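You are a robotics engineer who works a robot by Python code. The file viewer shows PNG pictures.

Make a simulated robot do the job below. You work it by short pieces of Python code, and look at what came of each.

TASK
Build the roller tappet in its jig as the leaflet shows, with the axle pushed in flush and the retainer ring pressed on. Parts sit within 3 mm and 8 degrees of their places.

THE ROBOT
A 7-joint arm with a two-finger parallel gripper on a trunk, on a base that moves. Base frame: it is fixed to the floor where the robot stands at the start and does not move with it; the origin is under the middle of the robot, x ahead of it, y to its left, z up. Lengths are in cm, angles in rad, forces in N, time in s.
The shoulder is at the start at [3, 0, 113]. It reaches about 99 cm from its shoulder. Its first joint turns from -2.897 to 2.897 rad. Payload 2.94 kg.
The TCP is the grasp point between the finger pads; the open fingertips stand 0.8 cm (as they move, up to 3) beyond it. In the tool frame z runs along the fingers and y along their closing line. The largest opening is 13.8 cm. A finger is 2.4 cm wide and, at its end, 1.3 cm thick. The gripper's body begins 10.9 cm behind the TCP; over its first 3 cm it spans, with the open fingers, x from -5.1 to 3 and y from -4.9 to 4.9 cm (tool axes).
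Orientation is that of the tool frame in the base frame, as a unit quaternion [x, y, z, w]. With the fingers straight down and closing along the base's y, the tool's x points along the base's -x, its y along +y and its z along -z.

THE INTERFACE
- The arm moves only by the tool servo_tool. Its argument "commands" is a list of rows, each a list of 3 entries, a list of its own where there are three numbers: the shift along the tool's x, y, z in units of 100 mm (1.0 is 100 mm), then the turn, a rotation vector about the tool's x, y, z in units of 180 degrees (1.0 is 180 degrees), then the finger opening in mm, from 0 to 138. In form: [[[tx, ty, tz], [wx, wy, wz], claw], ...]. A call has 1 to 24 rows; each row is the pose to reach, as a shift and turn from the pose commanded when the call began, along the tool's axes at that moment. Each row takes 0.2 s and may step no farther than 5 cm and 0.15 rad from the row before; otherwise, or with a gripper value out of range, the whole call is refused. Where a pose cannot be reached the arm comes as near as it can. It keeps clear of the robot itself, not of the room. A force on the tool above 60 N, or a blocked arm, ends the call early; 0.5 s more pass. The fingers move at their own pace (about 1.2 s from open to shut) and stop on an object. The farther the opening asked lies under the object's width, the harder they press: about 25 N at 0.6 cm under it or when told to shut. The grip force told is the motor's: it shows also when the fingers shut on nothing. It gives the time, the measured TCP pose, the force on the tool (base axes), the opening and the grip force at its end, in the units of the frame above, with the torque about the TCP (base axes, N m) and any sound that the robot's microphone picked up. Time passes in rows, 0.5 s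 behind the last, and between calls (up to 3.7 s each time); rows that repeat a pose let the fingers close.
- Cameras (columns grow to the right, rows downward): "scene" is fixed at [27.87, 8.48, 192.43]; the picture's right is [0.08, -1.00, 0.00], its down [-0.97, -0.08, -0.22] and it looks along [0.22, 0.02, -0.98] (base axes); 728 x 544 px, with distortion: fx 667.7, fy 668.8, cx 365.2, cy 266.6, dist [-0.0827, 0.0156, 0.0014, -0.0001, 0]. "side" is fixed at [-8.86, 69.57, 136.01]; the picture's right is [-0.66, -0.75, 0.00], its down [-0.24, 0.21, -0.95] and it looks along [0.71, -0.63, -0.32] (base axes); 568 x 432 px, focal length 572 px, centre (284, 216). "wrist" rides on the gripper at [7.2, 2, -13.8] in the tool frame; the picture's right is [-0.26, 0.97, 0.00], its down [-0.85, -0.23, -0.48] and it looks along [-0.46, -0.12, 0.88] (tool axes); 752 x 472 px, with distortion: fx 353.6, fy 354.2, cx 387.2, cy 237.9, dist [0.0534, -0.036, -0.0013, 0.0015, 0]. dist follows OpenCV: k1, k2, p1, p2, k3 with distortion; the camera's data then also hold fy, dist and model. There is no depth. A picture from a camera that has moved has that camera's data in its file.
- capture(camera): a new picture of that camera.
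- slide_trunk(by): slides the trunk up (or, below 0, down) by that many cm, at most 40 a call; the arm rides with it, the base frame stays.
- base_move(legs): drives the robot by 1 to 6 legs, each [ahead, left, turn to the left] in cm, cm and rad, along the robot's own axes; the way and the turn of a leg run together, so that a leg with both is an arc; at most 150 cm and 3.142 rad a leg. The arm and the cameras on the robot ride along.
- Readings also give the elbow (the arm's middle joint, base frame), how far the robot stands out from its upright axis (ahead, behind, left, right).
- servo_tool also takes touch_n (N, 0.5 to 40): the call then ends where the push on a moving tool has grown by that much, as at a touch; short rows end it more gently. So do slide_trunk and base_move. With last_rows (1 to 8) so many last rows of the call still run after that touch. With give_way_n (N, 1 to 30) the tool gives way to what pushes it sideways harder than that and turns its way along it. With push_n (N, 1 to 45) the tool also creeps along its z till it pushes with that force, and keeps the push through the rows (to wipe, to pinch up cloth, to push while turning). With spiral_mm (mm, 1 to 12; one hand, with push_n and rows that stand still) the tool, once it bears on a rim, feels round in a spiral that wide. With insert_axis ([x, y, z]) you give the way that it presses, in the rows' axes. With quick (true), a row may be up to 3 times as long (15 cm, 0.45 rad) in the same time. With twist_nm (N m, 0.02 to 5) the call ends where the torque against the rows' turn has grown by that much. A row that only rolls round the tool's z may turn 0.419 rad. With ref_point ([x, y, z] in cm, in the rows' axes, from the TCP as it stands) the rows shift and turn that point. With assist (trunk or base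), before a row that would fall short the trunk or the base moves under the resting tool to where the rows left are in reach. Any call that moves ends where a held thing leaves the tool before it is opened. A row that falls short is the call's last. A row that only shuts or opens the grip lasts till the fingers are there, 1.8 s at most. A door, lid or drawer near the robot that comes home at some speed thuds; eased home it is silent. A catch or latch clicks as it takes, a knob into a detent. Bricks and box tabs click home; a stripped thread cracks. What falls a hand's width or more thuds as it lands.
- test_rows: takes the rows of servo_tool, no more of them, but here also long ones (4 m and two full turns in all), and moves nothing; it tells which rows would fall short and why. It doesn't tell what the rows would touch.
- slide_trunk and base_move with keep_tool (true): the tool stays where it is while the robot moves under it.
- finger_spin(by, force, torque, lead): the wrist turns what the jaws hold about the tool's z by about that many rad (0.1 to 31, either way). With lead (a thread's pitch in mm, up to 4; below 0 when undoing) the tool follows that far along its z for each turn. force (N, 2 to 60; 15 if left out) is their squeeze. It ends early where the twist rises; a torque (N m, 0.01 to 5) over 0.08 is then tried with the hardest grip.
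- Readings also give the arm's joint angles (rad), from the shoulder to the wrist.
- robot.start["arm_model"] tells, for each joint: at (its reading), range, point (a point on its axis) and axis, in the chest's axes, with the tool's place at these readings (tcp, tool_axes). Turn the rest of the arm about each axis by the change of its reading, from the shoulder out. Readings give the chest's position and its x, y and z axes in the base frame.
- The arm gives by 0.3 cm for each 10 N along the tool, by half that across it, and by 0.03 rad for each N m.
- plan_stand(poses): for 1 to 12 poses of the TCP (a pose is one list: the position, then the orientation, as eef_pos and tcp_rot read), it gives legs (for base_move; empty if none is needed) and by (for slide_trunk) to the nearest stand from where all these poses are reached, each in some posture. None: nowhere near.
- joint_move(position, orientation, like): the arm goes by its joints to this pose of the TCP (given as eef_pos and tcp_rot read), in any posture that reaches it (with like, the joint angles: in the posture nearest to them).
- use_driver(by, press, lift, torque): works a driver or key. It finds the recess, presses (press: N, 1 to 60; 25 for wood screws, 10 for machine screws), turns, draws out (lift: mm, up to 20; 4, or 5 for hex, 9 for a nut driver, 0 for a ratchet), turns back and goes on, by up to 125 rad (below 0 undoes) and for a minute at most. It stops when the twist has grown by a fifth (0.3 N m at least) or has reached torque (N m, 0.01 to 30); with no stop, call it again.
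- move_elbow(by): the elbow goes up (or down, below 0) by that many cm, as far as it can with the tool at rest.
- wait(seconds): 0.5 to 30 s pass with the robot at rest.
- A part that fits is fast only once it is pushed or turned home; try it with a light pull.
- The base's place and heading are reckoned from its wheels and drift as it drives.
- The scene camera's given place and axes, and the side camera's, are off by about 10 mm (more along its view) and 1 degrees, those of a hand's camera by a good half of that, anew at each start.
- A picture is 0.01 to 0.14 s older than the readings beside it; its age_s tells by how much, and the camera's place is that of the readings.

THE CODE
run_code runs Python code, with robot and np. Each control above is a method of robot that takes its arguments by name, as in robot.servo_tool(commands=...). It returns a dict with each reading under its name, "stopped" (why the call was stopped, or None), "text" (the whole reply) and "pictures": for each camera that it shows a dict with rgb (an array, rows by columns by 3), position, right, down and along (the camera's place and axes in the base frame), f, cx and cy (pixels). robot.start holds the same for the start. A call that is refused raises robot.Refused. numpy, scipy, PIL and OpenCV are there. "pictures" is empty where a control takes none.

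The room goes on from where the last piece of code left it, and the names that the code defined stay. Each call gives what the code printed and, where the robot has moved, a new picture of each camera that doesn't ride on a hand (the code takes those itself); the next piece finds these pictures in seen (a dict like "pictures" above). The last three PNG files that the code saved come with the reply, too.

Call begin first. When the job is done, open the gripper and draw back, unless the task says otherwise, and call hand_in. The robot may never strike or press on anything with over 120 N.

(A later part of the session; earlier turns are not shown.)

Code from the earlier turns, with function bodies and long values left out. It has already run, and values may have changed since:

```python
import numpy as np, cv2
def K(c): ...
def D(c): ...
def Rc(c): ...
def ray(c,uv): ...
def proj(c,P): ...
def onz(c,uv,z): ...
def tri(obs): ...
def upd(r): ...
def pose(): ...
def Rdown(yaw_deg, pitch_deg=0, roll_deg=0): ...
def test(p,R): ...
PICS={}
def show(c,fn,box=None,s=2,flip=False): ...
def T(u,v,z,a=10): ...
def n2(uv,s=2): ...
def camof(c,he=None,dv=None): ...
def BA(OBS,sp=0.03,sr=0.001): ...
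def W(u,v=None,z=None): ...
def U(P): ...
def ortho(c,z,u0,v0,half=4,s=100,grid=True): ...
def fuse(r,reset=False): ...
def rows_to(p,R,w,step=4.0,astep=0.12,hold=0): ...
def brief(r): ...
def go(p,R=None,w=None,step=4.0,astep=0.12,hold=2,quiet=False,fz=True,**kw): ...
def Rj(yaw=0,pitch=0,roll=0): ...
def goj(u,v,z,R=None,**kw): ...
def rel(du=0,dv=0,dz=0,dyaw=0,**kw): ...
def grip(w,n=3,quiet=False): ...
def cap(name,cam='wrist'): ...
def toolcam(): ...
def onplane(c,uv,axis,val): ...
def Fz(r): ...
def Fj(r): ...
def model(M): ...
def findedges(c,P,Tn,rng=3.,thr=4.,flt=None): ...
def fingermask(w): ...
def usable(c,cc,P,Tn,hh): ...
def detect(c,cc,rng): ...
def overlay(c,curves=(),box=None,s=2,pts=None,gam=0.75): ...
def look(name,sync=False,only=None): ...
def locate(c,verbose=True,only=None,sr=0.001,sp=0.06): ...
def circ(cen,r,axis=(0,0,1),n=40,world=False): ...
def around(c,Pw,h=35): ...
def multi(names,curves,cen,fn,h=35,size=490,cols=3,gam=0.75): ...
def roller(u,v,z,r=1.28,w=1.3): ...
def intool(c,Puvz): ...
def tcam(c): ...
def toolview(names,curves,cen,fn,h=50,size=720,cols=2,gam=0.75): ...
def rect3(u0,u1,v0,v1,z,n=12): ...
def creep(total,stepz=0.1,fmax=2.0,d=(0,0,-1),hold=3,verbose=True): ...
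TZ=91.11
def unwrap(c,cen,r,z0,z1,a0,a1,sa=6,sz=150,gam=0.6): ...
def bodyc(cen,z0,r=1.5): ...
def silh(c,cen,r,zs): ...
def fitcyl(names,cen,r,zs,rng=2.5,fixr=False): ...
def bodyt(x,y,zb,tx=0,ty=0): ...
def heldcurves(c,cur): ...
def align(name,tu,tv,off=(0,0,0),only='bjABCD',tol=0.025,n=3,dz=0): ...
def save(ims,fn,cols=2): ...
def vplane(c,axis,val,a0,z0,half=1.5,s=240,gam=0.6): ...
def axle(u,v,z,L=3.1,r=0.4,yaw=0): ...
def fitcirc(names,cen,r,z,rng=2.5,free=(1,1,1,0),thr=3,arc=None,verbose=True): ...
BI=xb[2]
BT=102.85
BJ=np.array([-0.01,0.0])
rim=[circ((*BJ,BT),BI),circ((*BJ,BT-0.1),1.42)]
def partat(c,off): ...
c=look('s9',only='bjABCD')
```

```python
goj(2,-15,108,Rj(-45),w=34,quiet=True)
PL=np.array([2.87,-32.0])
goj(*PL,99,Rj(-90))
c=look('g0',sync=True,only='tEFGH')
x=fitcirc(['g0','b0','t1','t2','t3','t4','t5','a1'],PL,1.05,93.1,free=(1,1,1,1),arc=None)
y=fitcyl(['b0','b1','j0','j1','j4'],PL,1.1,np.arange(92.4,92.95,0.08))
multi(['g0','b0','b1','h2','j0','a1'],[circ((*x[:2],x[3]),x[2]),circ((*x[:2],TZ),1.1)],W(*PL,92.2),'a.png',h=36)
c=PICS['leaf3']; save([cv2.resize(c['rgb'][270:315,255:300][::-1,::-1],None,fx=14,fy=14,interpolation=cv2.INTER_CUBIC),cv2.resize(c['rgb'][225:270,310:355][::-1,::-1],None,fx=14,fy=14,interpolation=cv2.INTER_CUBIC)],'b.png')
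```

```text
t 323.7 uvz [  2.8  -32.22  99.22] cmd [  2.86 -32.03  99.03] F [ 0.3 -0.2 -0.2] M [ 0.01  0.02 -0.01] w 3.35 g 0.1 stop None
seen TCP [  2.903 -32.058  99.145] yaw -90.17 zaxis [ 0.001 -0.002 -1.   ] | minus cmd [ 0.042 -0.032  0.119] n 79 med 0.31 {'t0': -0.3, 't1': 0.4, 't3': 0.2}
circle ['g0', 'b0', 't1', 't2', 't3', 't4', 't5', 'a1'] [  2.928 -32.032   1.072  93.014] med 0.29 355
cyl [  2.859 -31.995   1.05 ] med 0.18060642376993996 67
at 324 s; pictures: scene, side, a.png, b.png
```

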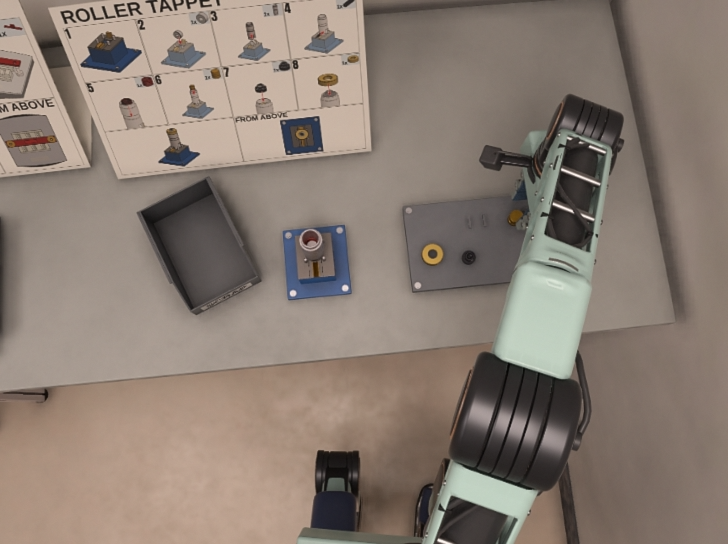

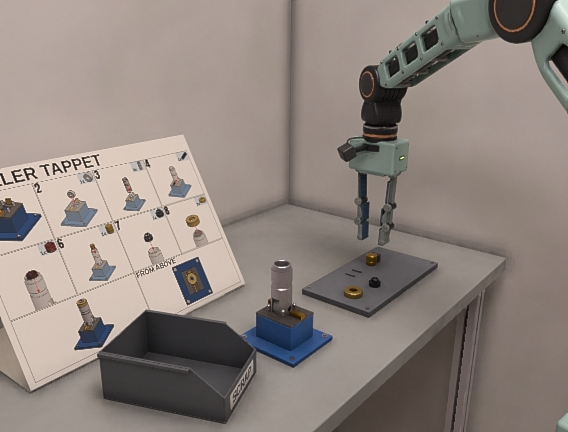

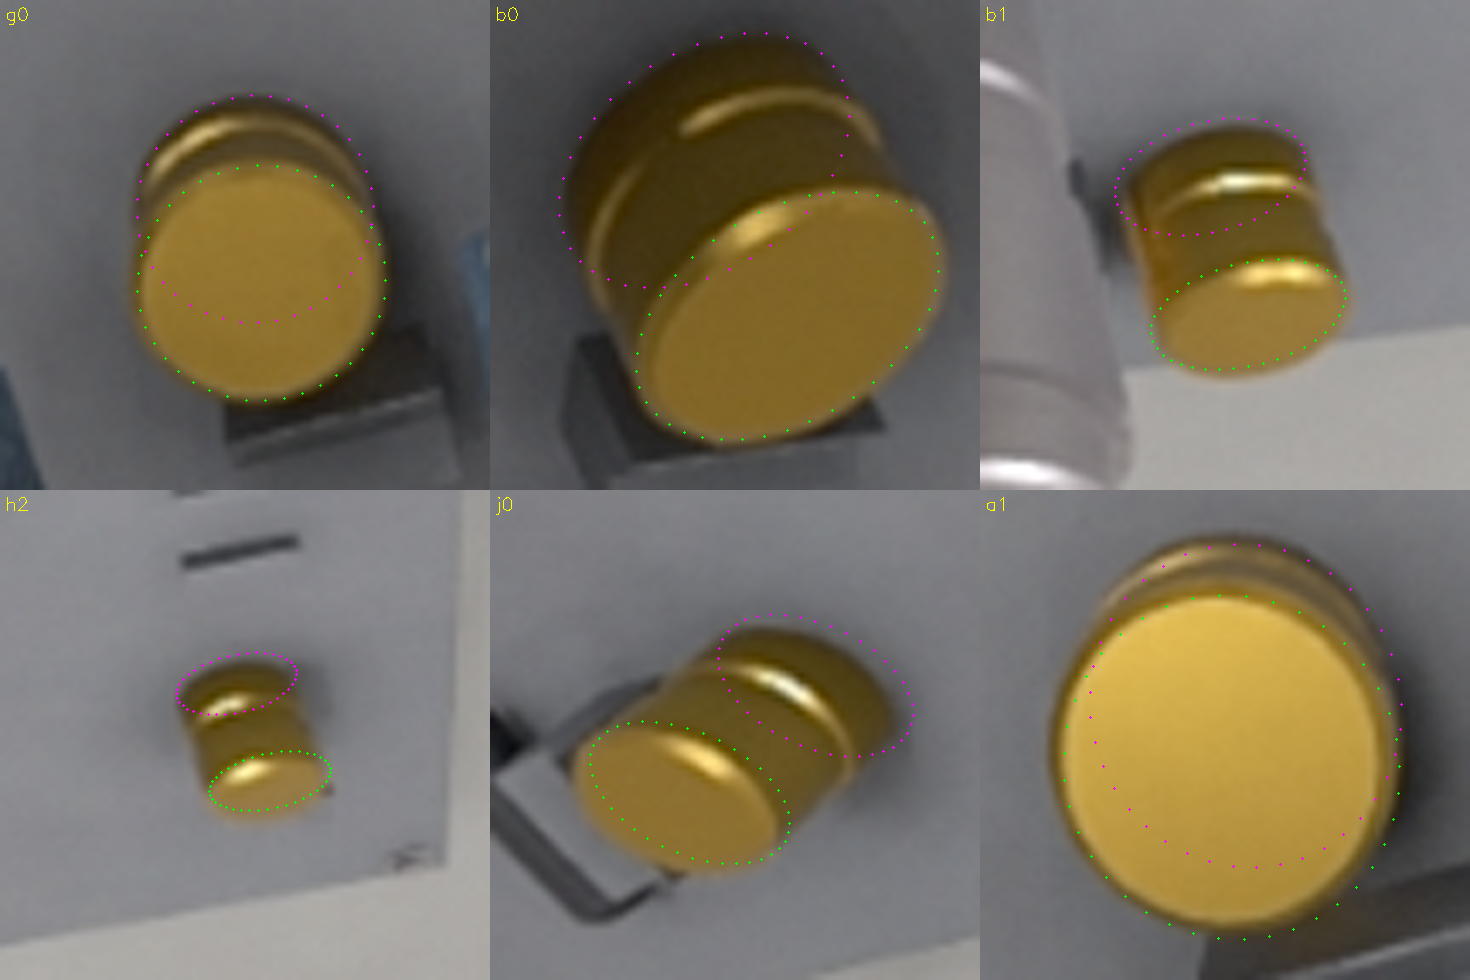

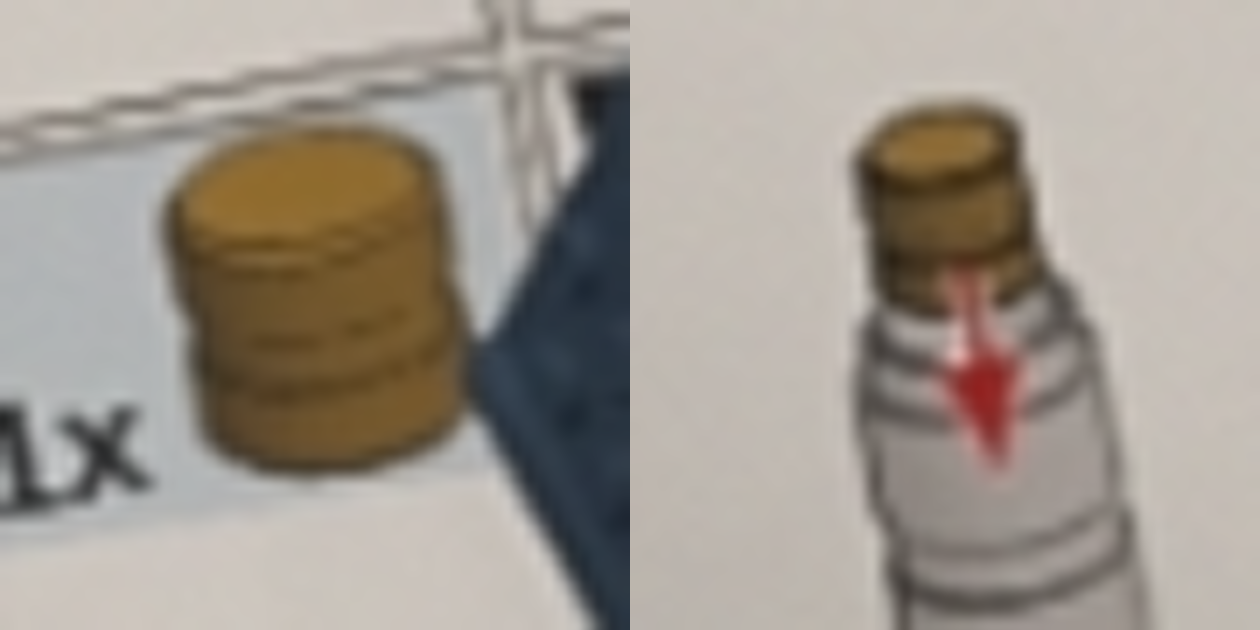

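```python
PL=np.array([2.88,-32.0])
goj(*PL,96.8,Rj(-90),step=0.8,fz=False)
c=align('g1',*PL,only='tEFGH',tol=0.05,n=2)
rel(dz=95.42-U(c['true'][0])[2],step=0.3)
c=look('g2',only='tEFGH'); x=fitcirc(['g2'],PL,1.1,93.12,free=(1,1,1,0)); print(intool(c,(*x[:2],TZ)))
multi(['g1','g2'],[circ((*PL,93.12),1.1),circ((*PL,TZ+.12),1.1)],W(*PL,92.5),'a.png',h=55,size=720,cols=2)
```

```text
t 324.7 uvz [  2.81 -31.85  96.62] cmd [  2.88 -32.    96.8 ] F [ 0.  -0.1 -0.3] M [-0.03  0.02 -0.01] w 3.35 g 0.0 stop None
seen TCP [  2.86  -31.846  96.755] yaw -90.13 zaxis [-0.    -0.002 -1.   ] | minus cmd [-0.02   0.154 -0.045] n 72 med 0.21 {'t0': -0.1, 't1': 0.3, 't3': 0.2}
  part at [  2.86  -31.846  96.755] err [ 0.02  -0.154]
seen TCP [  2.846 -31.994  96.78 ] yaw -90.14 zaxis [ 0.    -0.002 -1.   ] | minus cmd [-0.054  0.161 -0.02 ] n 73 med 0.16 {'t0': -0.0, 't1': 0.1, 't3': 0.1}
  part at [  2.846 -31.994  96.78 ] err [ 0.034 -0.006]
t 326.9 uvz [  2.81 -32.03  95.31] cmd [  2.9  -32.15  95.44] F [-0.2 -0.4 -0.3] M [ 0.04 -0.05  0.  ] w 3.35 g 0.0 stop None
seen TCP [  2.87  -32.022  95.449] yaw -90.15 zaxis [ 0.    -0.002 -1.   ] | minus cmd [-0.03   0.132  0.009] n 70 med 0.18 {'t0': -0.0, 't1': 0.2, 't3': 0.2}
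circle ['g2'] [  2.918 -31.966   1.076  93.12 ] med 0.19 40
[0.066 0.048 4.339]
at 327 s; pictures: scene, side, a.png
```

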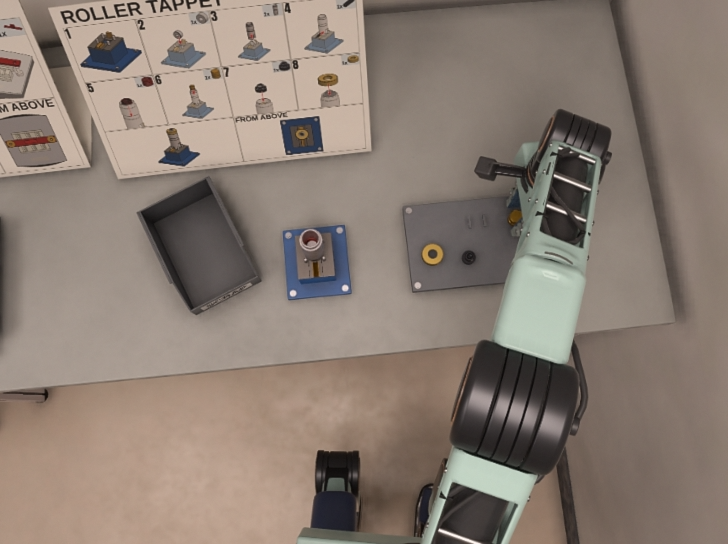

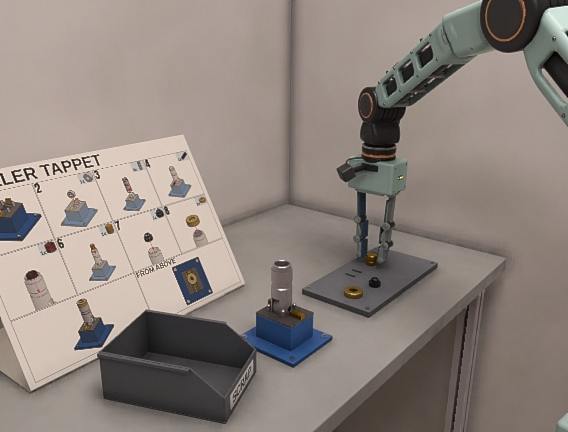

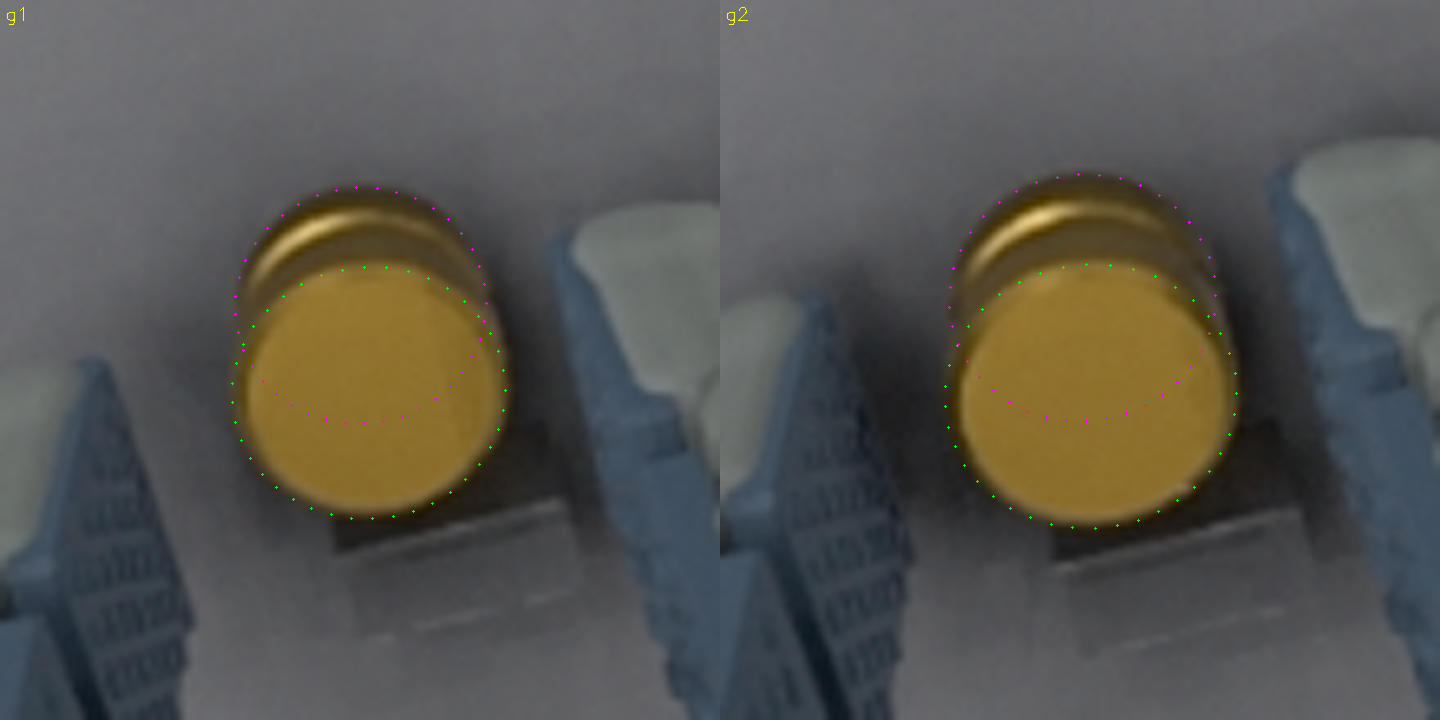

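```python
rel(dz=-0.05,du=0.02,dv=0.02)
grip(26); grip(17.5,n=5)
c=look('g3',only='tEFGH'); gt=intool(c,(2.89,-31.99,TZ)); print(gt)
rel(dz=0.6,step=0.2); rel(dz=4,step=1.5)
c=look('g4',only='tEFGH')
plt_=[circ([gt[0],0,gt[2]-0.12],1.1,world=True),circ([gt[0],0,gt[2]-2.01],1.1,world=True)]
toolview(['g3','g4'],plt_,[0,0,3],'a.png',h=50)
```

```text
t 327.6 uvz [  2.75 -32.2   95.18] cmd [  2.92 -32.13  95.39] F [-0.  -0.3  0.1] M [ 0.01 -0.02 -0.01] w 3.35 g 0.0 stop None
t 328.6 uvz [  2.75 -32.2   95.18] cmd [  2.92 -32.13  95.39] F [-0.1 -0.2 -0.2] M [-0.01  0.01 -0.03] w 2.54 g 0.0 stop None
t 330.2 uvz [  2.75 -32.21  95.18] cmd [  2.92 -32.13  95.39] F [-0.3  0.1  0. ] M [0.01 0.03 0.  ] w 2.16 g 13.8 stop None
seen TCP [  2.868 -32.056  95.331] yaw -90.14 zaxis [-0.    -0.002 -1.   ] | minus cmd [-0.052  0.079 -0.059] n 76 med 0.28 {'t0': -0.1, 't1': 0.3, 't3': 0.3}
[0.073 0.023 4.221]
t 331.3 uvz [  2.9  -32.06  95.87] cmd [  2.92 -32.13  95.99] F [ 0.5 -0.1 -0.2] M [0.02 0.01 0.01] w 2.16 g 14.1 stop None
t 332.4 uvz [  2.77 -32.04  99.99] cmd [  2.92 -32.13  99.99] F [ 0.3 -0.1 -0.1] M [0.04 0.02 0.  ] w 2.16 g 14.2 stop None
seen TCP [  2.834 -32.035 100.051] yaw -90.12 zaxis [ 0.    -0.002 -1.   ] | minus cmd [-0.086  0.099  0.061] n 81 med 0.23 {'t0': 0.0, 't1': 0.2, 't3': 0.2}
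at 332 s; pictures: scene, side, a.png
```

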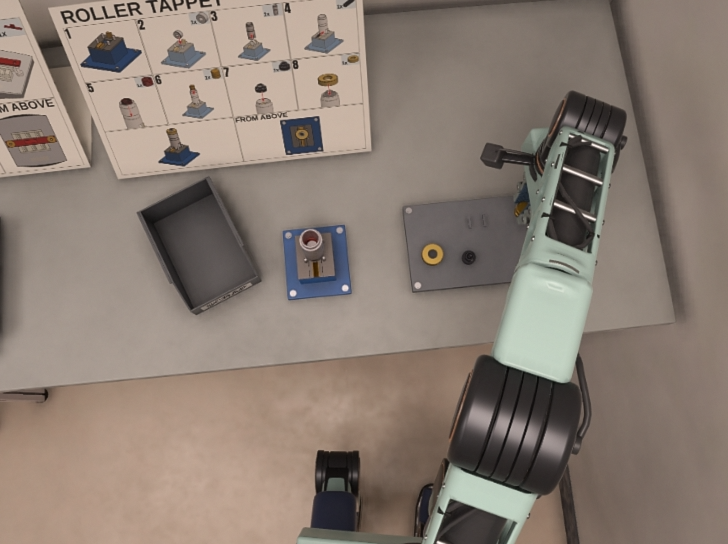

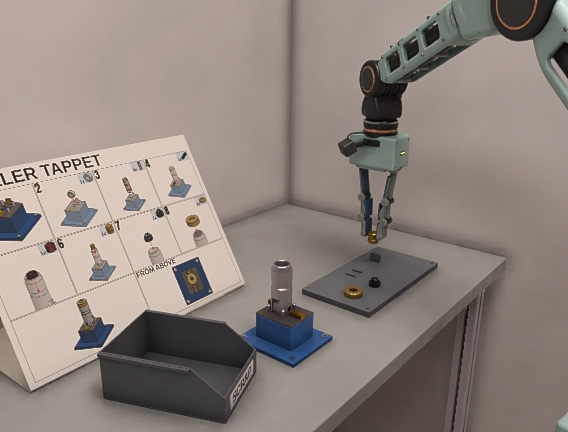

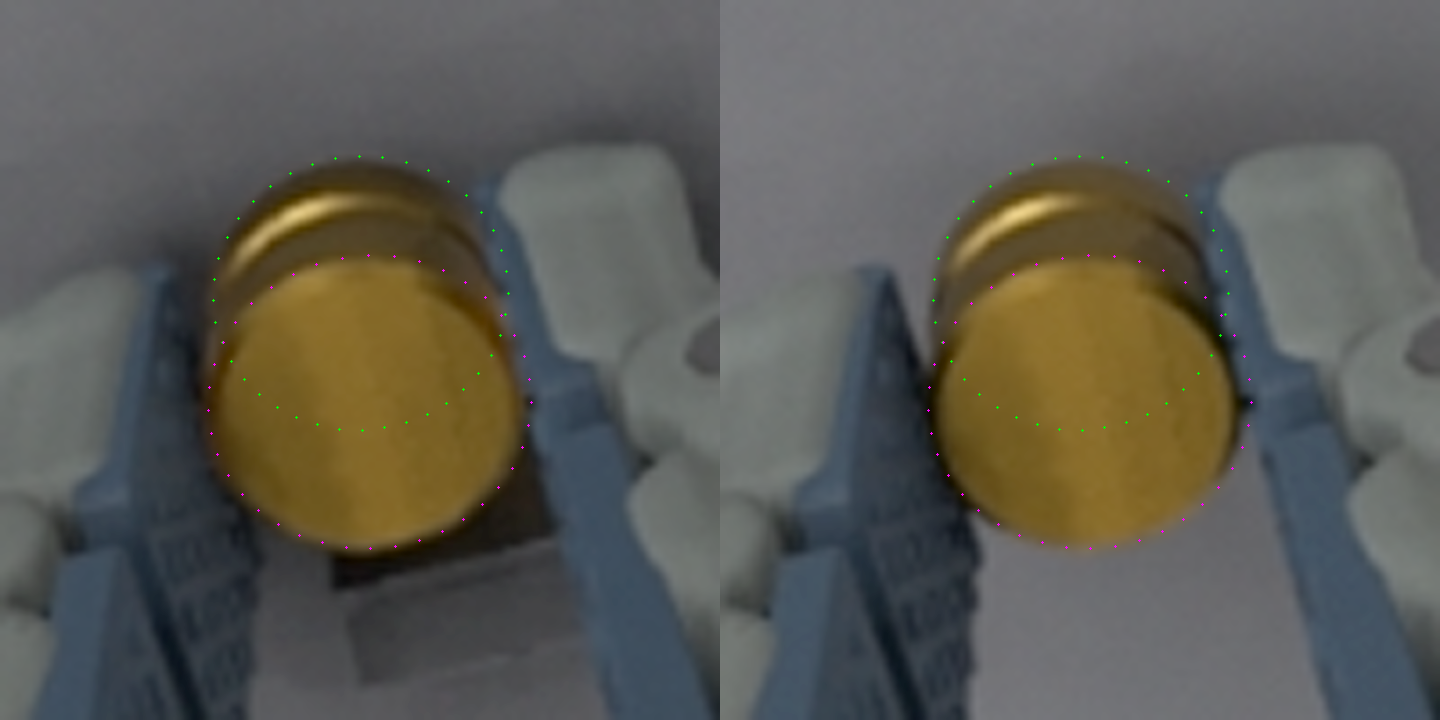

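```python
goff=(0.05,-0.04,4.22)
goj(2,-28,110,Rj(-90),quiet=True)
goj(*BJ,110.5,Rj(-90),step=3)
c=look('g5',sync=True,only='bjABCD')
x=fitcirc(['g5'],BJ,BI,BT,free=(1,1,0,0),arc=(-10,190)); tgt=x[:2]
goj(tgt[0]+0.04,tgt[1]-0.05,107.6,Rj(-90),step=0.6,fz=False)
c=look('g6',only='bjABCD'); x=fitcirc(['g6'],BJ,BI,BT,free=(1,1,0,0),arc=(20,160)); print(partat(c,goff))
multi(['g5','g6'],[circ((*x[:2],BT),BI)],W(*BJ,103),'a.png',h=55,size=720,cols=2)
```

```text
t 336.1 uvz [ -0.23   0.03 110.44] cmd [ -0.04   0.   110.49] F [-0.2  0.4 -0.3] M [-0.01 -0.01 -0.01] w 2.16 g 13.6 stop None
seen TCP [ -0.218   0.015 110.406] yaw -90.20 zaxis [-0.004  0.002 -1.   ] | minus cmd [-0.18   0.011 -0.087] n 207 med 0.19 {'b0': -0.1, 'b1': -0.1, 'b3': 0.0, 'j0': 0.1, 'j1': -0.4, 'j3': 0.1}
circle ['g5'] [ -0.028  -0.015   1.184 102.85 ] med 0.05 36
t 337.5 uvz [  0.02   0.05 107.56] cmd [  0.01  -0.06 107.6 ] F [ 0.1 -0.3 -0.6] M [ 0.    0.   -0.03] w 2.16 g 14.1 stop None
seen TCP [  0.011  -0.077 107.552] yaw -89.75 zaxis [ 0.002  0.    -1.   ] | minus cmd [-0.001 -0.013 -0.048] n 163 med 0.22 {'b0': 0.9, 'b1': 0.2, 'b3': -0.0, 'j0': 0.0, 'j1': -0.5, 'j3': 0.1}
circle ['g6'] [ -0.022  -0.004   1.184 102.85 ] med 0.06 28
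[ -0.021  -0.027 103.332]
at 338 s; pictures: scene, side, a.png
```

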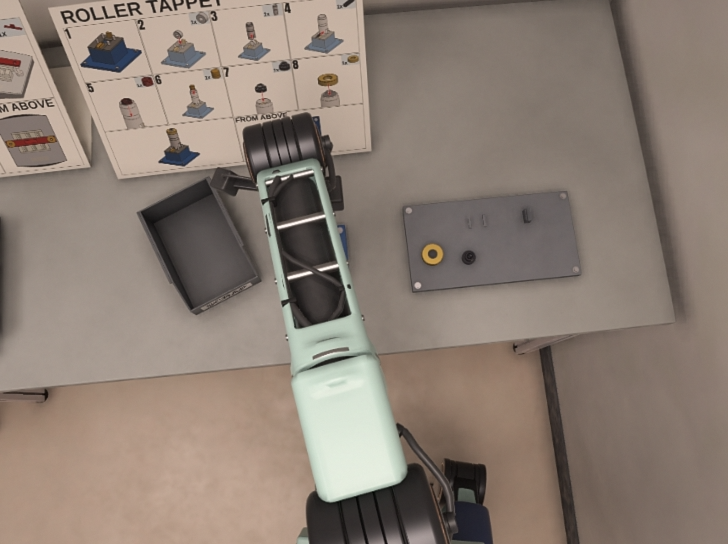

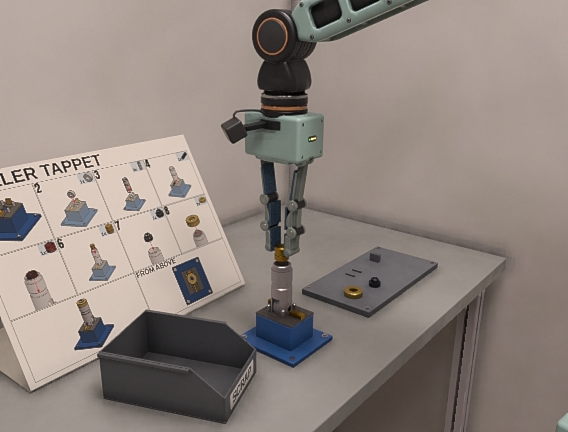

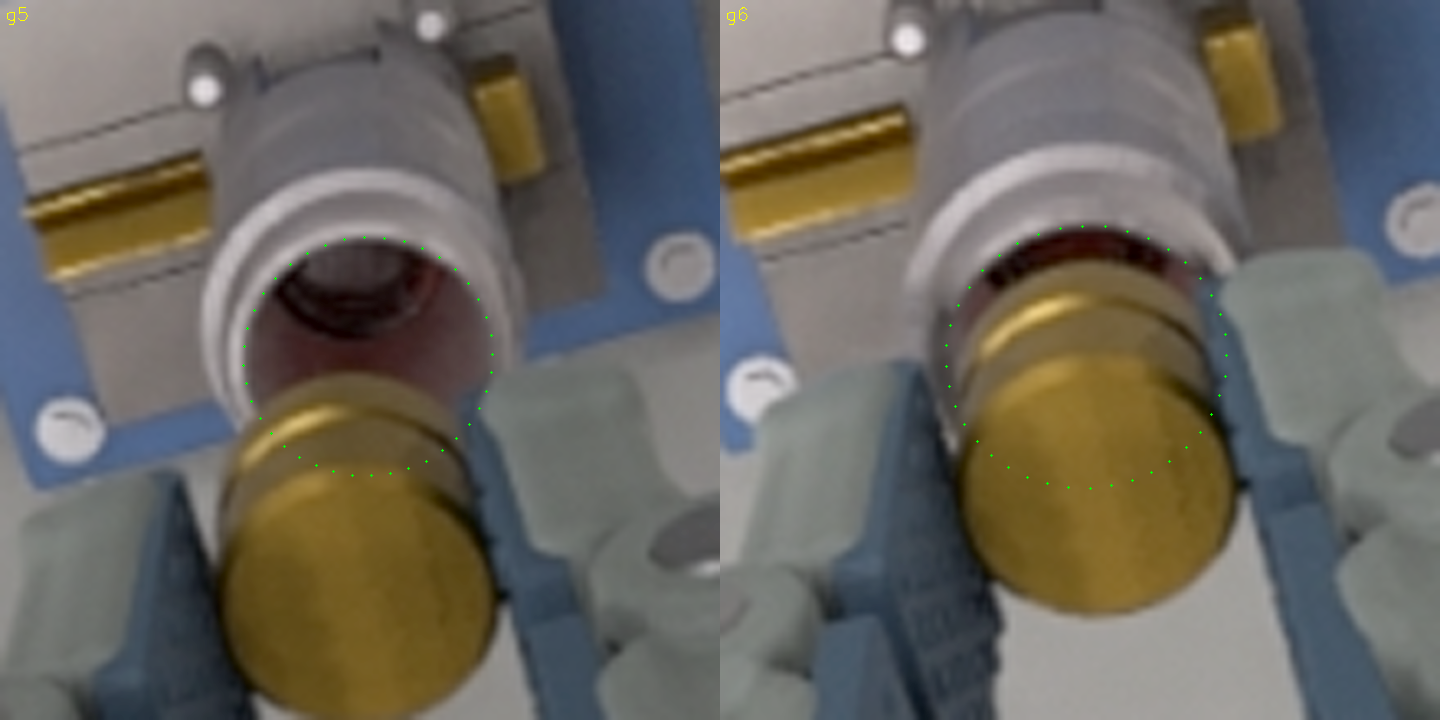

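```python
rel(dz=-0.3,dv=0.01,step=0.15)
c=look('g7',only='bjABCD'); print(partat(c,goff))
r,hit=creep(1.3,0.1,fmax=1.2)
c=look('g8',only='bjABCD'); print(partat(c,goff))
multi(['g7','g8'],[circ((*x[:2],BT),BI)],W(*BJ,103),'a.png',h=55,size=720,cols=2)
```

```text
t 338.6 uvz [  0.16   0.06 107.35] cmd [  0.01  -0.05 107.3 ] F [-0.3  0.3 -0.3] M [0.05 0.   0.01] w 2.16 g 13.8 stop None
seen TCP [  0.036  -0.085 107.332] yaw -89.73 zaxis [ 0.002  0.    -1.   ] | minus cmd [ 0.024 -0.031  0.032] n 161 med 0.23 {'b0': 0.7, 'b1': 0.0, 'b3': -0.1, 'j0': 0.3, 'j1': -0.5, 'j3': 0.1}
[  0.003  -0.035 103.112]
t 339.5 uvz [  0.13  -0.07 107.22] cmd [  0.01  -0.05 107.2 ] F [-0.1 -0.1 -0.8] M [ 0.04 -0.02 -0.03] w 2.16 g 14.7 stop None
t 340.4 uvz [  0.06  -0.01 107.03] cmd [  0.01  -0.05 107.1 ] F [ 0.1 -0.3 -0.7] M [0.02 0.01 0.01] w 2.16 g 13.3 stop None
t 341.3 uvz [  0.06  -0.01 107.01] cmd [  0.01  -0.05 107.  ] F [ 0.4  0.2 -0.8] M [ 0.01 -0.02  0.03] w 2.16 g 13.9 stop None
t 342.2 uvz [  0.1   -0.14 106.83] cmd [  0.01  -0.05 106.9 ] F [-0.  -0.  -0.7] M [-0.02  0.04  0.01] w 2.16 g 13.6 stop None
t 343.1 uvz [  0.11   0.07 106.67] cmd [  0.01  -0.05 106.8 ] F [ 0.  -0.2 -0.8] M [-0.01 -0.02 -0.04] w 2.16 g 13.8 stop None
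t 344.0 uvz [  0.11   0.06 106.65] cmd [  0.01  -0.05 106.7 ] F [-0.4  0.3 -0.4] M [0.   0.01 0.01] w 2.16 g 14.2 stop None
t 344.9 uvz [  0.01   0.08 106.56] cmd [  0.01  -0.05 106.6 ] F [-0.6 -0.5 -0.4] M [-0.04  0.01  0.01] w 2.16 g 13.9 stop None
t 345.8 uvz [  0.08   0.12 106.58] cmd [  0.01  -0.05 106.5 ] F [-0.2 -0.6 -0.3] M [-0.    0.05  0.03] w 2.16 g 13.6 stop None
t 346.7 uvz [  0.11   0.07 106.31] cmd [  0.01  -0.05 106.4 ] F [-0.4 -0.1 -0.5] M [-0.02  0.02  0.02] w 2.16 g 13.2 stop None
t 347.6 uvz [  0.12   0.07 106.31] cmd [  0.01  -0.05 106.3 ] F [-0.2 -0.5 -0.8] M [-0.02  0.    0.  ] w 2.16 g 13.9 stop None
t 348.5 uvz [  0.08   0.01 106.3 ] cmd [  0.01  -0.05 106.2 ] F [-0.5 -0.2 -0.8] M [0.01 0.03 0.  ] w 2.16 g 14.2 stop None
t 349.4 uvz [  0.08  -0.13 106.03] cmd [  0.01  -0.05 106.1 ] F [-0.7 -0.2 -0.6] M [-0.03  0.02  0.  ] w 2.16 g 13.9 stop None
t 350.3 uvz [  0.03   0.06 106.  ] cmd [  0.01  -0.05 106.  ] F [-0.6 -1.2 -0.5] M [-0.01  0.02 -0.03] w 2.16 g 13.5 stop None
seen TCP [  0.038   0.033 106.019] yaw -89.79 zaxis [ 0.002  0.    -1.   ] | minus cmd [0.026 0.087 0.019] n 141 med 0.22 {'b0': 0.3, 'b1': 0.3, 'b3': 0.0, 'j0': -0.1, 'j1': -0.5, 'j3': 0.3}
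[  0.008   0.083 101.799]
at 350 s; pictures: scene, side, a.png
```

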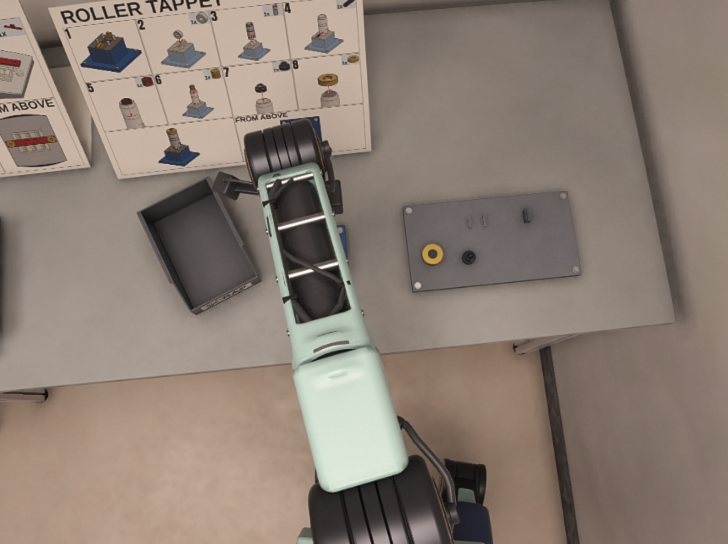

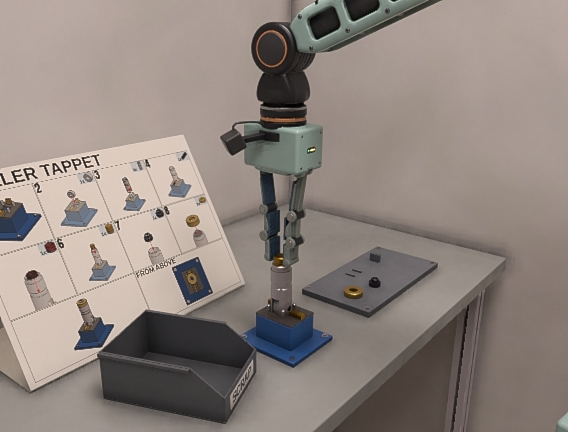

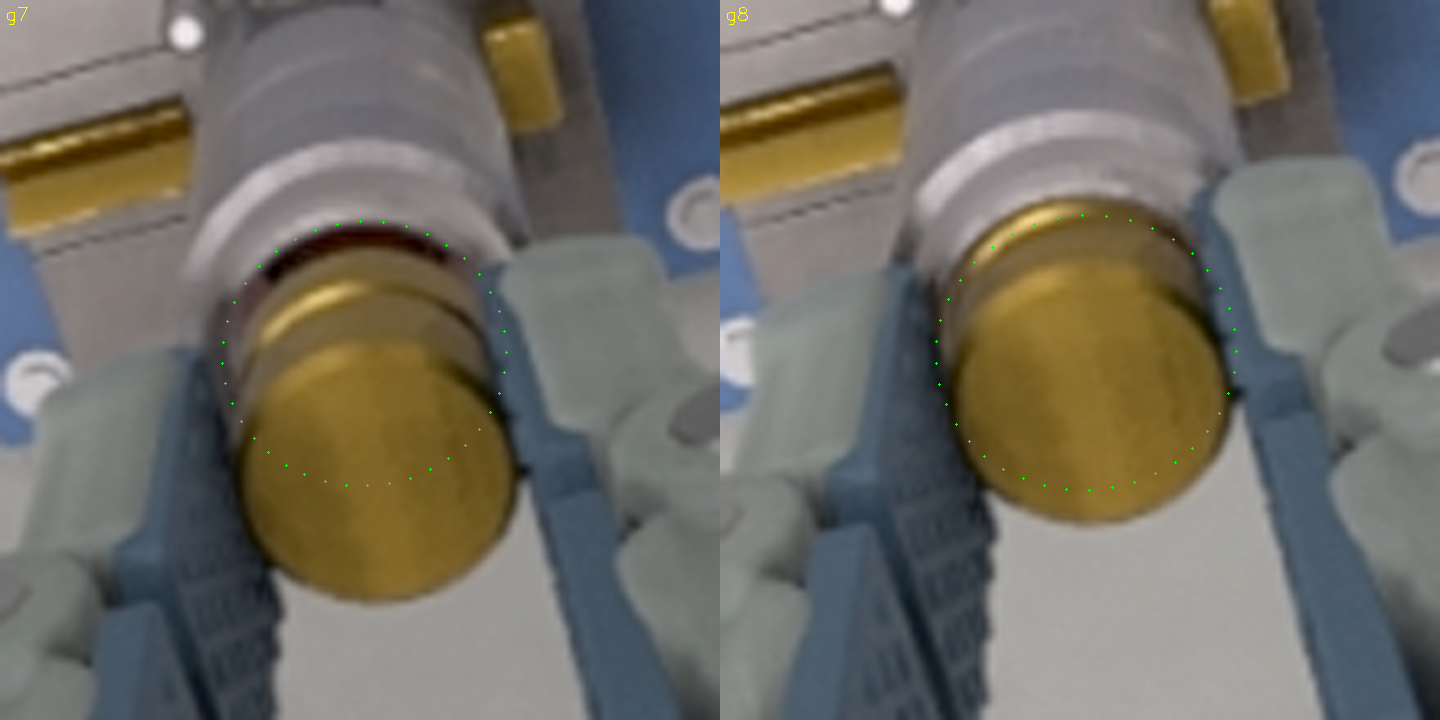

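```python
rel(dv=-0.09,du=-0.04,dz=-0.06,hold=4)
c=look('g9',only='bjABCD'); print(partat(c,goff))
grip(26,n=5)
c=look('g10',only='bjABCD')
rel(dz=2,step=0.5); grip(70)
c=look('g11',only='bjABCD')
goj(-1,-5.5,107.5,Rj(-90))
c=look('g12',only='bjABCD'); print(U(c['cal']['position']))
multi(['g10','g11','g12'],rim,W(*BJ,102.5),'a.png',h=45,size=490,cols=3,gam=0.7)
```

```text
t 351.4 uvz [  0.04  -0.15 105.91] cmd [ -0.03  -0.14 105.94] F [-0.1 -0.3 -0.6] M [-0.02 -0.01  0.02] w 2.16 g 13.4 stop None
seen TCP [  0.028  -0.092 105.932] yaw -89.74 zaxis [ 0.002  0.    -1.   ] | minus cmd [ 0.056  0.053 -0.008] n 143 med 0.20 {'b0': -0.6, 'b1': 0.1, 'b3': -0.0, 'j0': 1.2, 'j1': -0.6, 'j3': 0.1}
[ -0.003  -0.04  101.712]
t 352.8 uvz [  0.04  -0.15 105.91] cmd [ -0.03  -0.14 105.94] F [ 0.1 -0.3 -0.2] M [-0.01 -0.04  0.04] w 2.59 g 0.0 stop None
seen TCP [  0.025  -0.091 105.929] yaw -89.74 zaxis [ 0.002  0.    -1.   ] | minus cmd [ 0.052  0.054 -0.011] n 138 med 0.21 {'b0': 0.8, 'b1': 0.1, 'b3': -0.0, 'j0': 0.2, 'j1': -0.5, 'j3': 0.1}
t 354.3 uvz [  0.05  -0.12 108.02] cmd [ -0.03  -0.14 107.94] F [ 0.2 -0.1  0.1] M [ 0.01 -0.    0.  ] w 2.59 g 0.0 stop None
t 355.5 uvz [  0.04  -0.12 108.  ] cmd [ -0.03  -0.14 107.94] F [0.  0.  0.2] M [-0.   -0.02  0.02] w 6.99 g 0.1 stop None
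seen TCP [  0.035  -0.099 107.906] yaw -89.73 zaxis [ 0.002  0.    -1.   ] | minus cmd [ 0.062  0.046 -0.034] n 220 med 0.18 {'b0': -0.1, 'b1': 0.0, 'b3': 0.1, 'j0': 0.1, 'j1': -0.6, 'j3': 0.1}
t 356.5 uvz [ -0.74  -5.26 107.52] cmd [ -0.96  -5.47 107.5 ] F [ 0.  -0.2 -0.3] M [-0.03 -0.03 -0.02] w 6.99 g 0.0 stop None
seen TCP [ -0.891  -5.406 107.5  ] yaw -89.73 zaxis [ 0.003  0.001 -1.   ] | minus cmd [ 0.073  0.059 -0.003] n 267 med 0.18 {'b0': -0.2, 'b1': -0.2, 'b2': -0.1, 'b3': -0.1, 'j0': 0.5, 'j1': -0.1, 'j2': 0.1, 'j3': 0.3}
[  0.377   2.048 120.987]
at 356 s; pictures: scene, side, a.png
```

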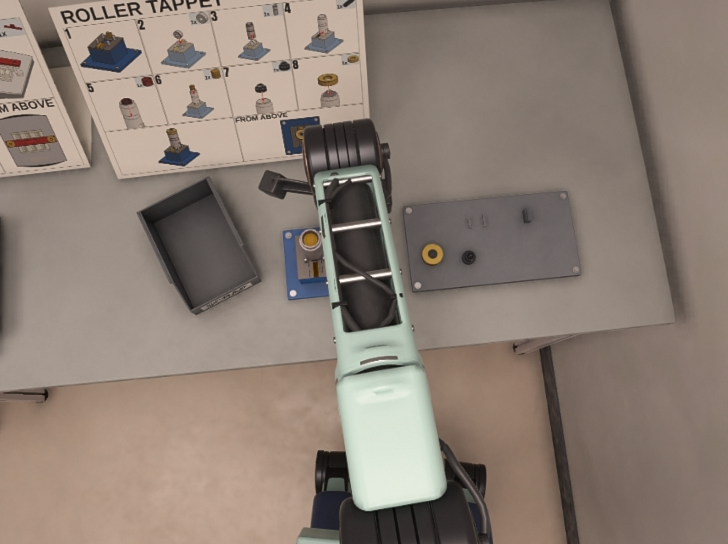

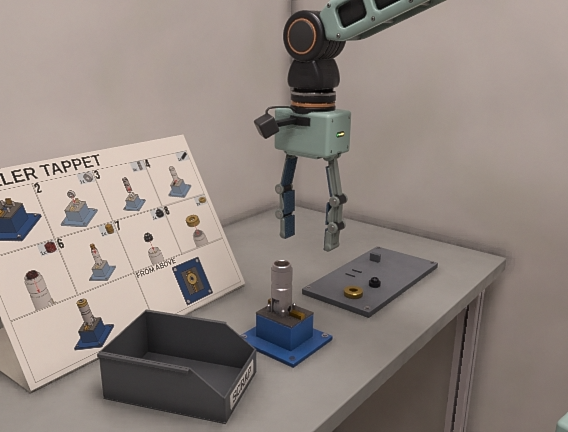

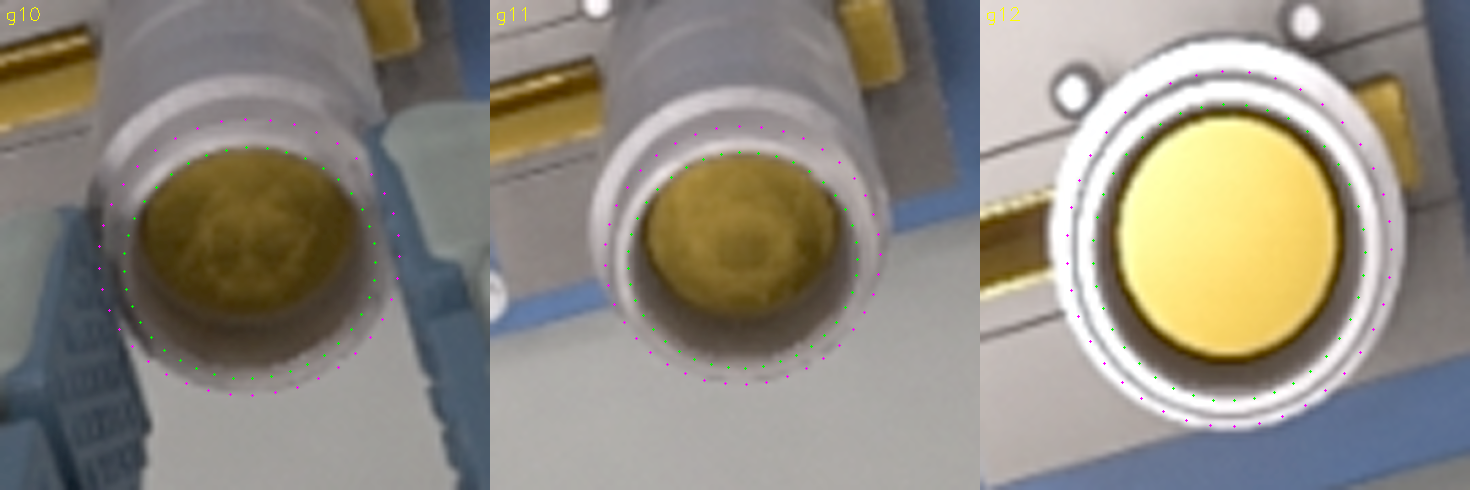

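```python
x=fitcirc(['g10','g11','g12'],BJ,1.0,101.9,free=(1,1,1,1),arc=(190,350))
CPc=np.array([-2.63,-23.82])
goj(-2,-15,108,Rj(-90),w=24,quiet=True)
goj(*CPc,98,Rj(-90))
c=look('c0',sync=True,only='tEFGH')
xf=fitcirc(['c0','s0','r2','touch10','t5','t1','j3','r0'],CPc,1.1,91.9,free=(1,1,1,1),arc=(0,360))
goj(*CPc,96.2,Rj(-90),step=0.6,fz=False)
c=align('c1',*CPc,only='tEFGH',tol=0.05,n=2)
capc=[circ((*CPc,92.55),0.62),circ((*CPc,TZ+0.08),1.08),circ((*CPc,91.9),1.08)]
multi(['c0','c1','h2','p1','b1','j0'],capc,W(*CPc,92),'a.png',h=36,gam=0.5)
```

```text
circle ['g10', 'g11', 'g12'] [  0.005   0.051   0.98  101.977] med 0.10 86
t 358.9 uvz [ -2.41 -23.75  98.  ] cmd [ -2.6  -23.81  98.  ] F [ 0.1 -0.4 -0.4] M [-0.03 -0.    0.01] w 2.43 g 0.0 stop None
seen TCP [ -2.5   -23.755  97.979] yaw -90.04 zaxis [ 0.  0. -1.] | minus cmd [ 0.104  0.056 -0.021] n 108 med 0.33 {'t0': 0.1, 't1': 0.1, 't2': -0.2, 't3': 0.6}
circle ['c0', 's0', 'r2', 'touch10', 't5', 't1', 'j3', 'r0'] [ -2.615 -23.833   1.094  92.002] med 0.19 247
t 359.9 uvz [ -2.73 -23.88  96.17] cmd [ -2.63 -23.82  96.2 ] F [ 0.4 -0.2 -0.5] M [-0.   -0.02 -0.05] w 2.43 g 0.0 stop None
seen TCP [ -2.688 -23.953  96.154] yaw -90.04 zaxis [ 0.001  0.001 -1.   ] | minus cmd [-0.058 -0.133 -0.046] n 115 med 0.35 {'t0': 0.3, 't1': 0.1, 't2': -0.2, 't3': 0.8}
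  part at [ -2.688 -23.953  96.154] err [0.058 0.133]
seen TCP [ -2.672 -23.854  96.158] yaw -90.10 zaxis [ 0.  0. -1.] | minus cmd [-0.1   -0.167 -0.042] n 113 med 0.43 {'t0': 0.2, 't1': 0.3, 't2': -0.2, 't3': 0.7}
  part at [ -2.672 -23.854  96.158] err [0.042 0.034]
at 361 s; pictures: scene, side, a.png
```

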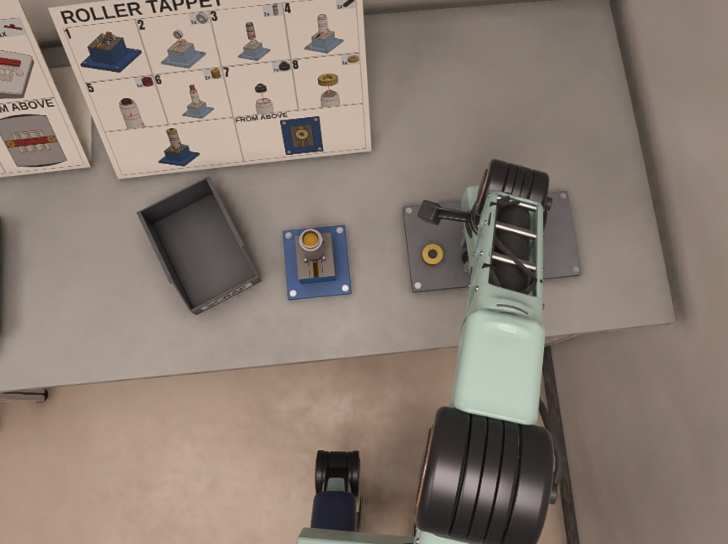

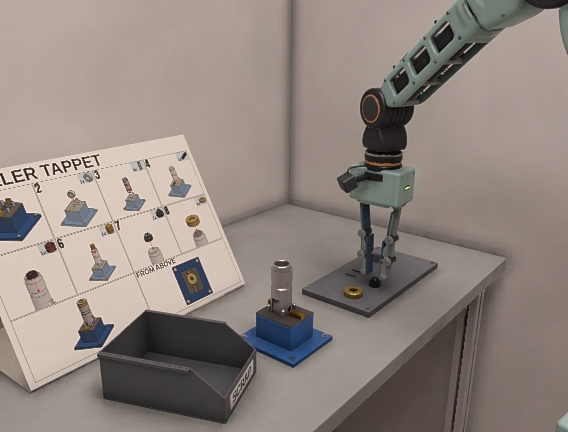

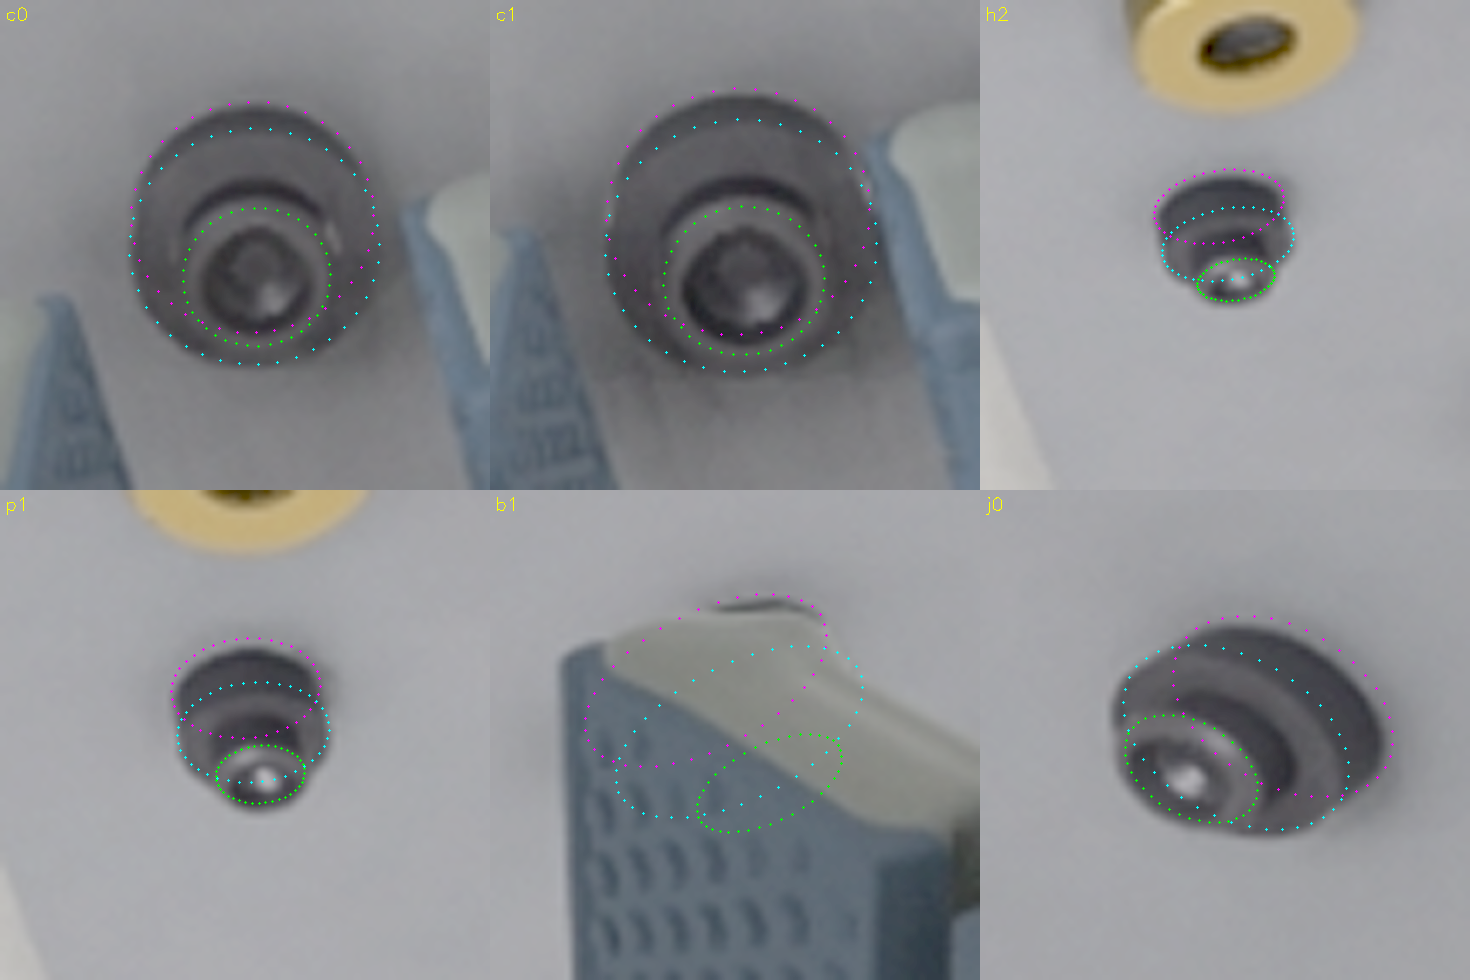

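```python
grip(19)
rel(du=0.04,dv=0.02,dz=-0.9,step=0.25)
c=look('c2',only='tEFGH')
r,hit=creep(U(c['true'][0])[2]-95.0,0.06,fmax=1.0)
c=look('c3',only='tEFGH')
grip(9.5,n=5)
c=look('c4',only='tEFGH'); ct=intool(c,(*CPc,TZ)); print(ct)
rel(dz=0.6,step=0.2); rel(dz=4,step=1.5)
c=look('c5',only='tEFGH')
cpt=[circ([ct[0],-0.03,ct[2]-0.15],1.08,world=True),circ([ct[0],-0.03,ct[2]-0.85],1.08,world=True),circ([ct[0],-0.03,ct[2]-1.5],0.62,world=True)]
toolview(['c3','c4','c5'],cpt,[0,0,3],'a.png',h=42,gam=0.5,size=490,cols=3)
```

```text
t 361.6 uvz [ -2.7  -23.76  96.21] cmd [ -2.57 -23.69  96.2 ] F [ 0.  -0.  -0.1] M [-0.02  0.01  0.01] w 1.92 g 0.0 stop None
t 362.9 uvz [ -2.6  -23.65  95.32] cmd [ -2.53 -23.67  95.3 ] F [ 0.2  0.1 -0.2] M [-0.01 -0.02  0.03] w 1.92 g 0.0 stop None
seen TCP [ -2.593 -23.781  95.281] yaw -90.07 zaxis [-0.     0.001 -1.   ] | minus cmd [-0.061 -0.115 -0.019] n 118 med 0.30 {'t0': 0.2, 't1': 0.2, 't2': -0.3, 't3': 1.0}
t 363.8 uvz [ -2.59 -23.65  95.33] cmd [ -2.53 -23.67  95.24] F [-0.1  0.2  0.4] M [0.01 0.01 0.  ] w 1.92 g 0.0 stop None
t 364.7 uvz [ -2.57 -23.6   95.21] cmd [ -2.53 -23.67  95.18] F [-0.1 -0.1 -0.2] M [ 0.02 -0.01  0.01] w 1.92 g 0.0 stop None
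t 365.6 uvz [ -2.57 -23.65  95.17] cmd [ -2.53 -23.67  95.12] F [-0.2  0.1 -0.2] M [ 0.01 -0.    0.01] w 1.92 g 0.1 stop None
t 366.5 uvz [ -2.69 -23.8   95.12] cmd [ -2.53 -23.67  95.06] F [ 0.3 -0.2 -0.2] M [ 0.02 -0.01  0.  ] w 1.92 g 0.0 stop None
t 367.4 uvz [ -2.68 -23.8   95.12] cmd [ -2.53 -23.67  95.  ] F [-0.   0.2 -0.4] M [-0.04  0.02 -0.02] w 1.92 g 0.1 stop None
seen TCP [ -2.599 -23.816  95.049] yaw -90.08 zaxis [ 0. -0. -1.] | minus cmd [-0.067 -0.15   0.049] n 117 med 0.37 {'t0': -0.1, 't1': 0.3, 't2': -0.2, 't3': 0.7}
t 368.8 uvz [ -2.68 -23.8   95.11] cmd [ -2.53 -23.67  95.  ] F [-0.  -0.2 -0. ] M [-0.02  0.01  0.  ] w 1.39 g 15.2 stop None
seen TCP [ -2.59  -23.815  95.033] yaw -90.05 zaxis [-0.  0. -1.] | minus cmd [-0.059 -0.148  0.033] n 124 med 0.32 {'t0': 0.0, 't1': 0.2, 't2': -0.2, 't3': 0.7}
[-0.007 -0.038  3.923]
t 369.9 uvz [ -2.56 -23.8   95.74] cmd [ -2.53 -23.67  95.6 ] F [-0.3 -0.  -0.2] M [ 0.01 -0.    0.  ] w 1.39 g 14.8 stop None
t 371.0 uvz [ -2.51 -23.73  99.65] cmd [ -2.53 -23.67  99.6 ] F [-0.2  0.1  0.6] M [-0.02 -0.01  0.  ] w 1.39 g 14.5 stop None
seen TCP [ -2.598 -23.86   99.579] yaw -90.08 zaxis [ 0. -0. -1.] | minus cmd [-0.066 -0.193 -0.021] n 124 med 0.38 {'t0': 0.0, 't1': -0.2, 't2': -0.3, 't3': 0.4}
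at 371 s; pictures: scene, side, a.png
```

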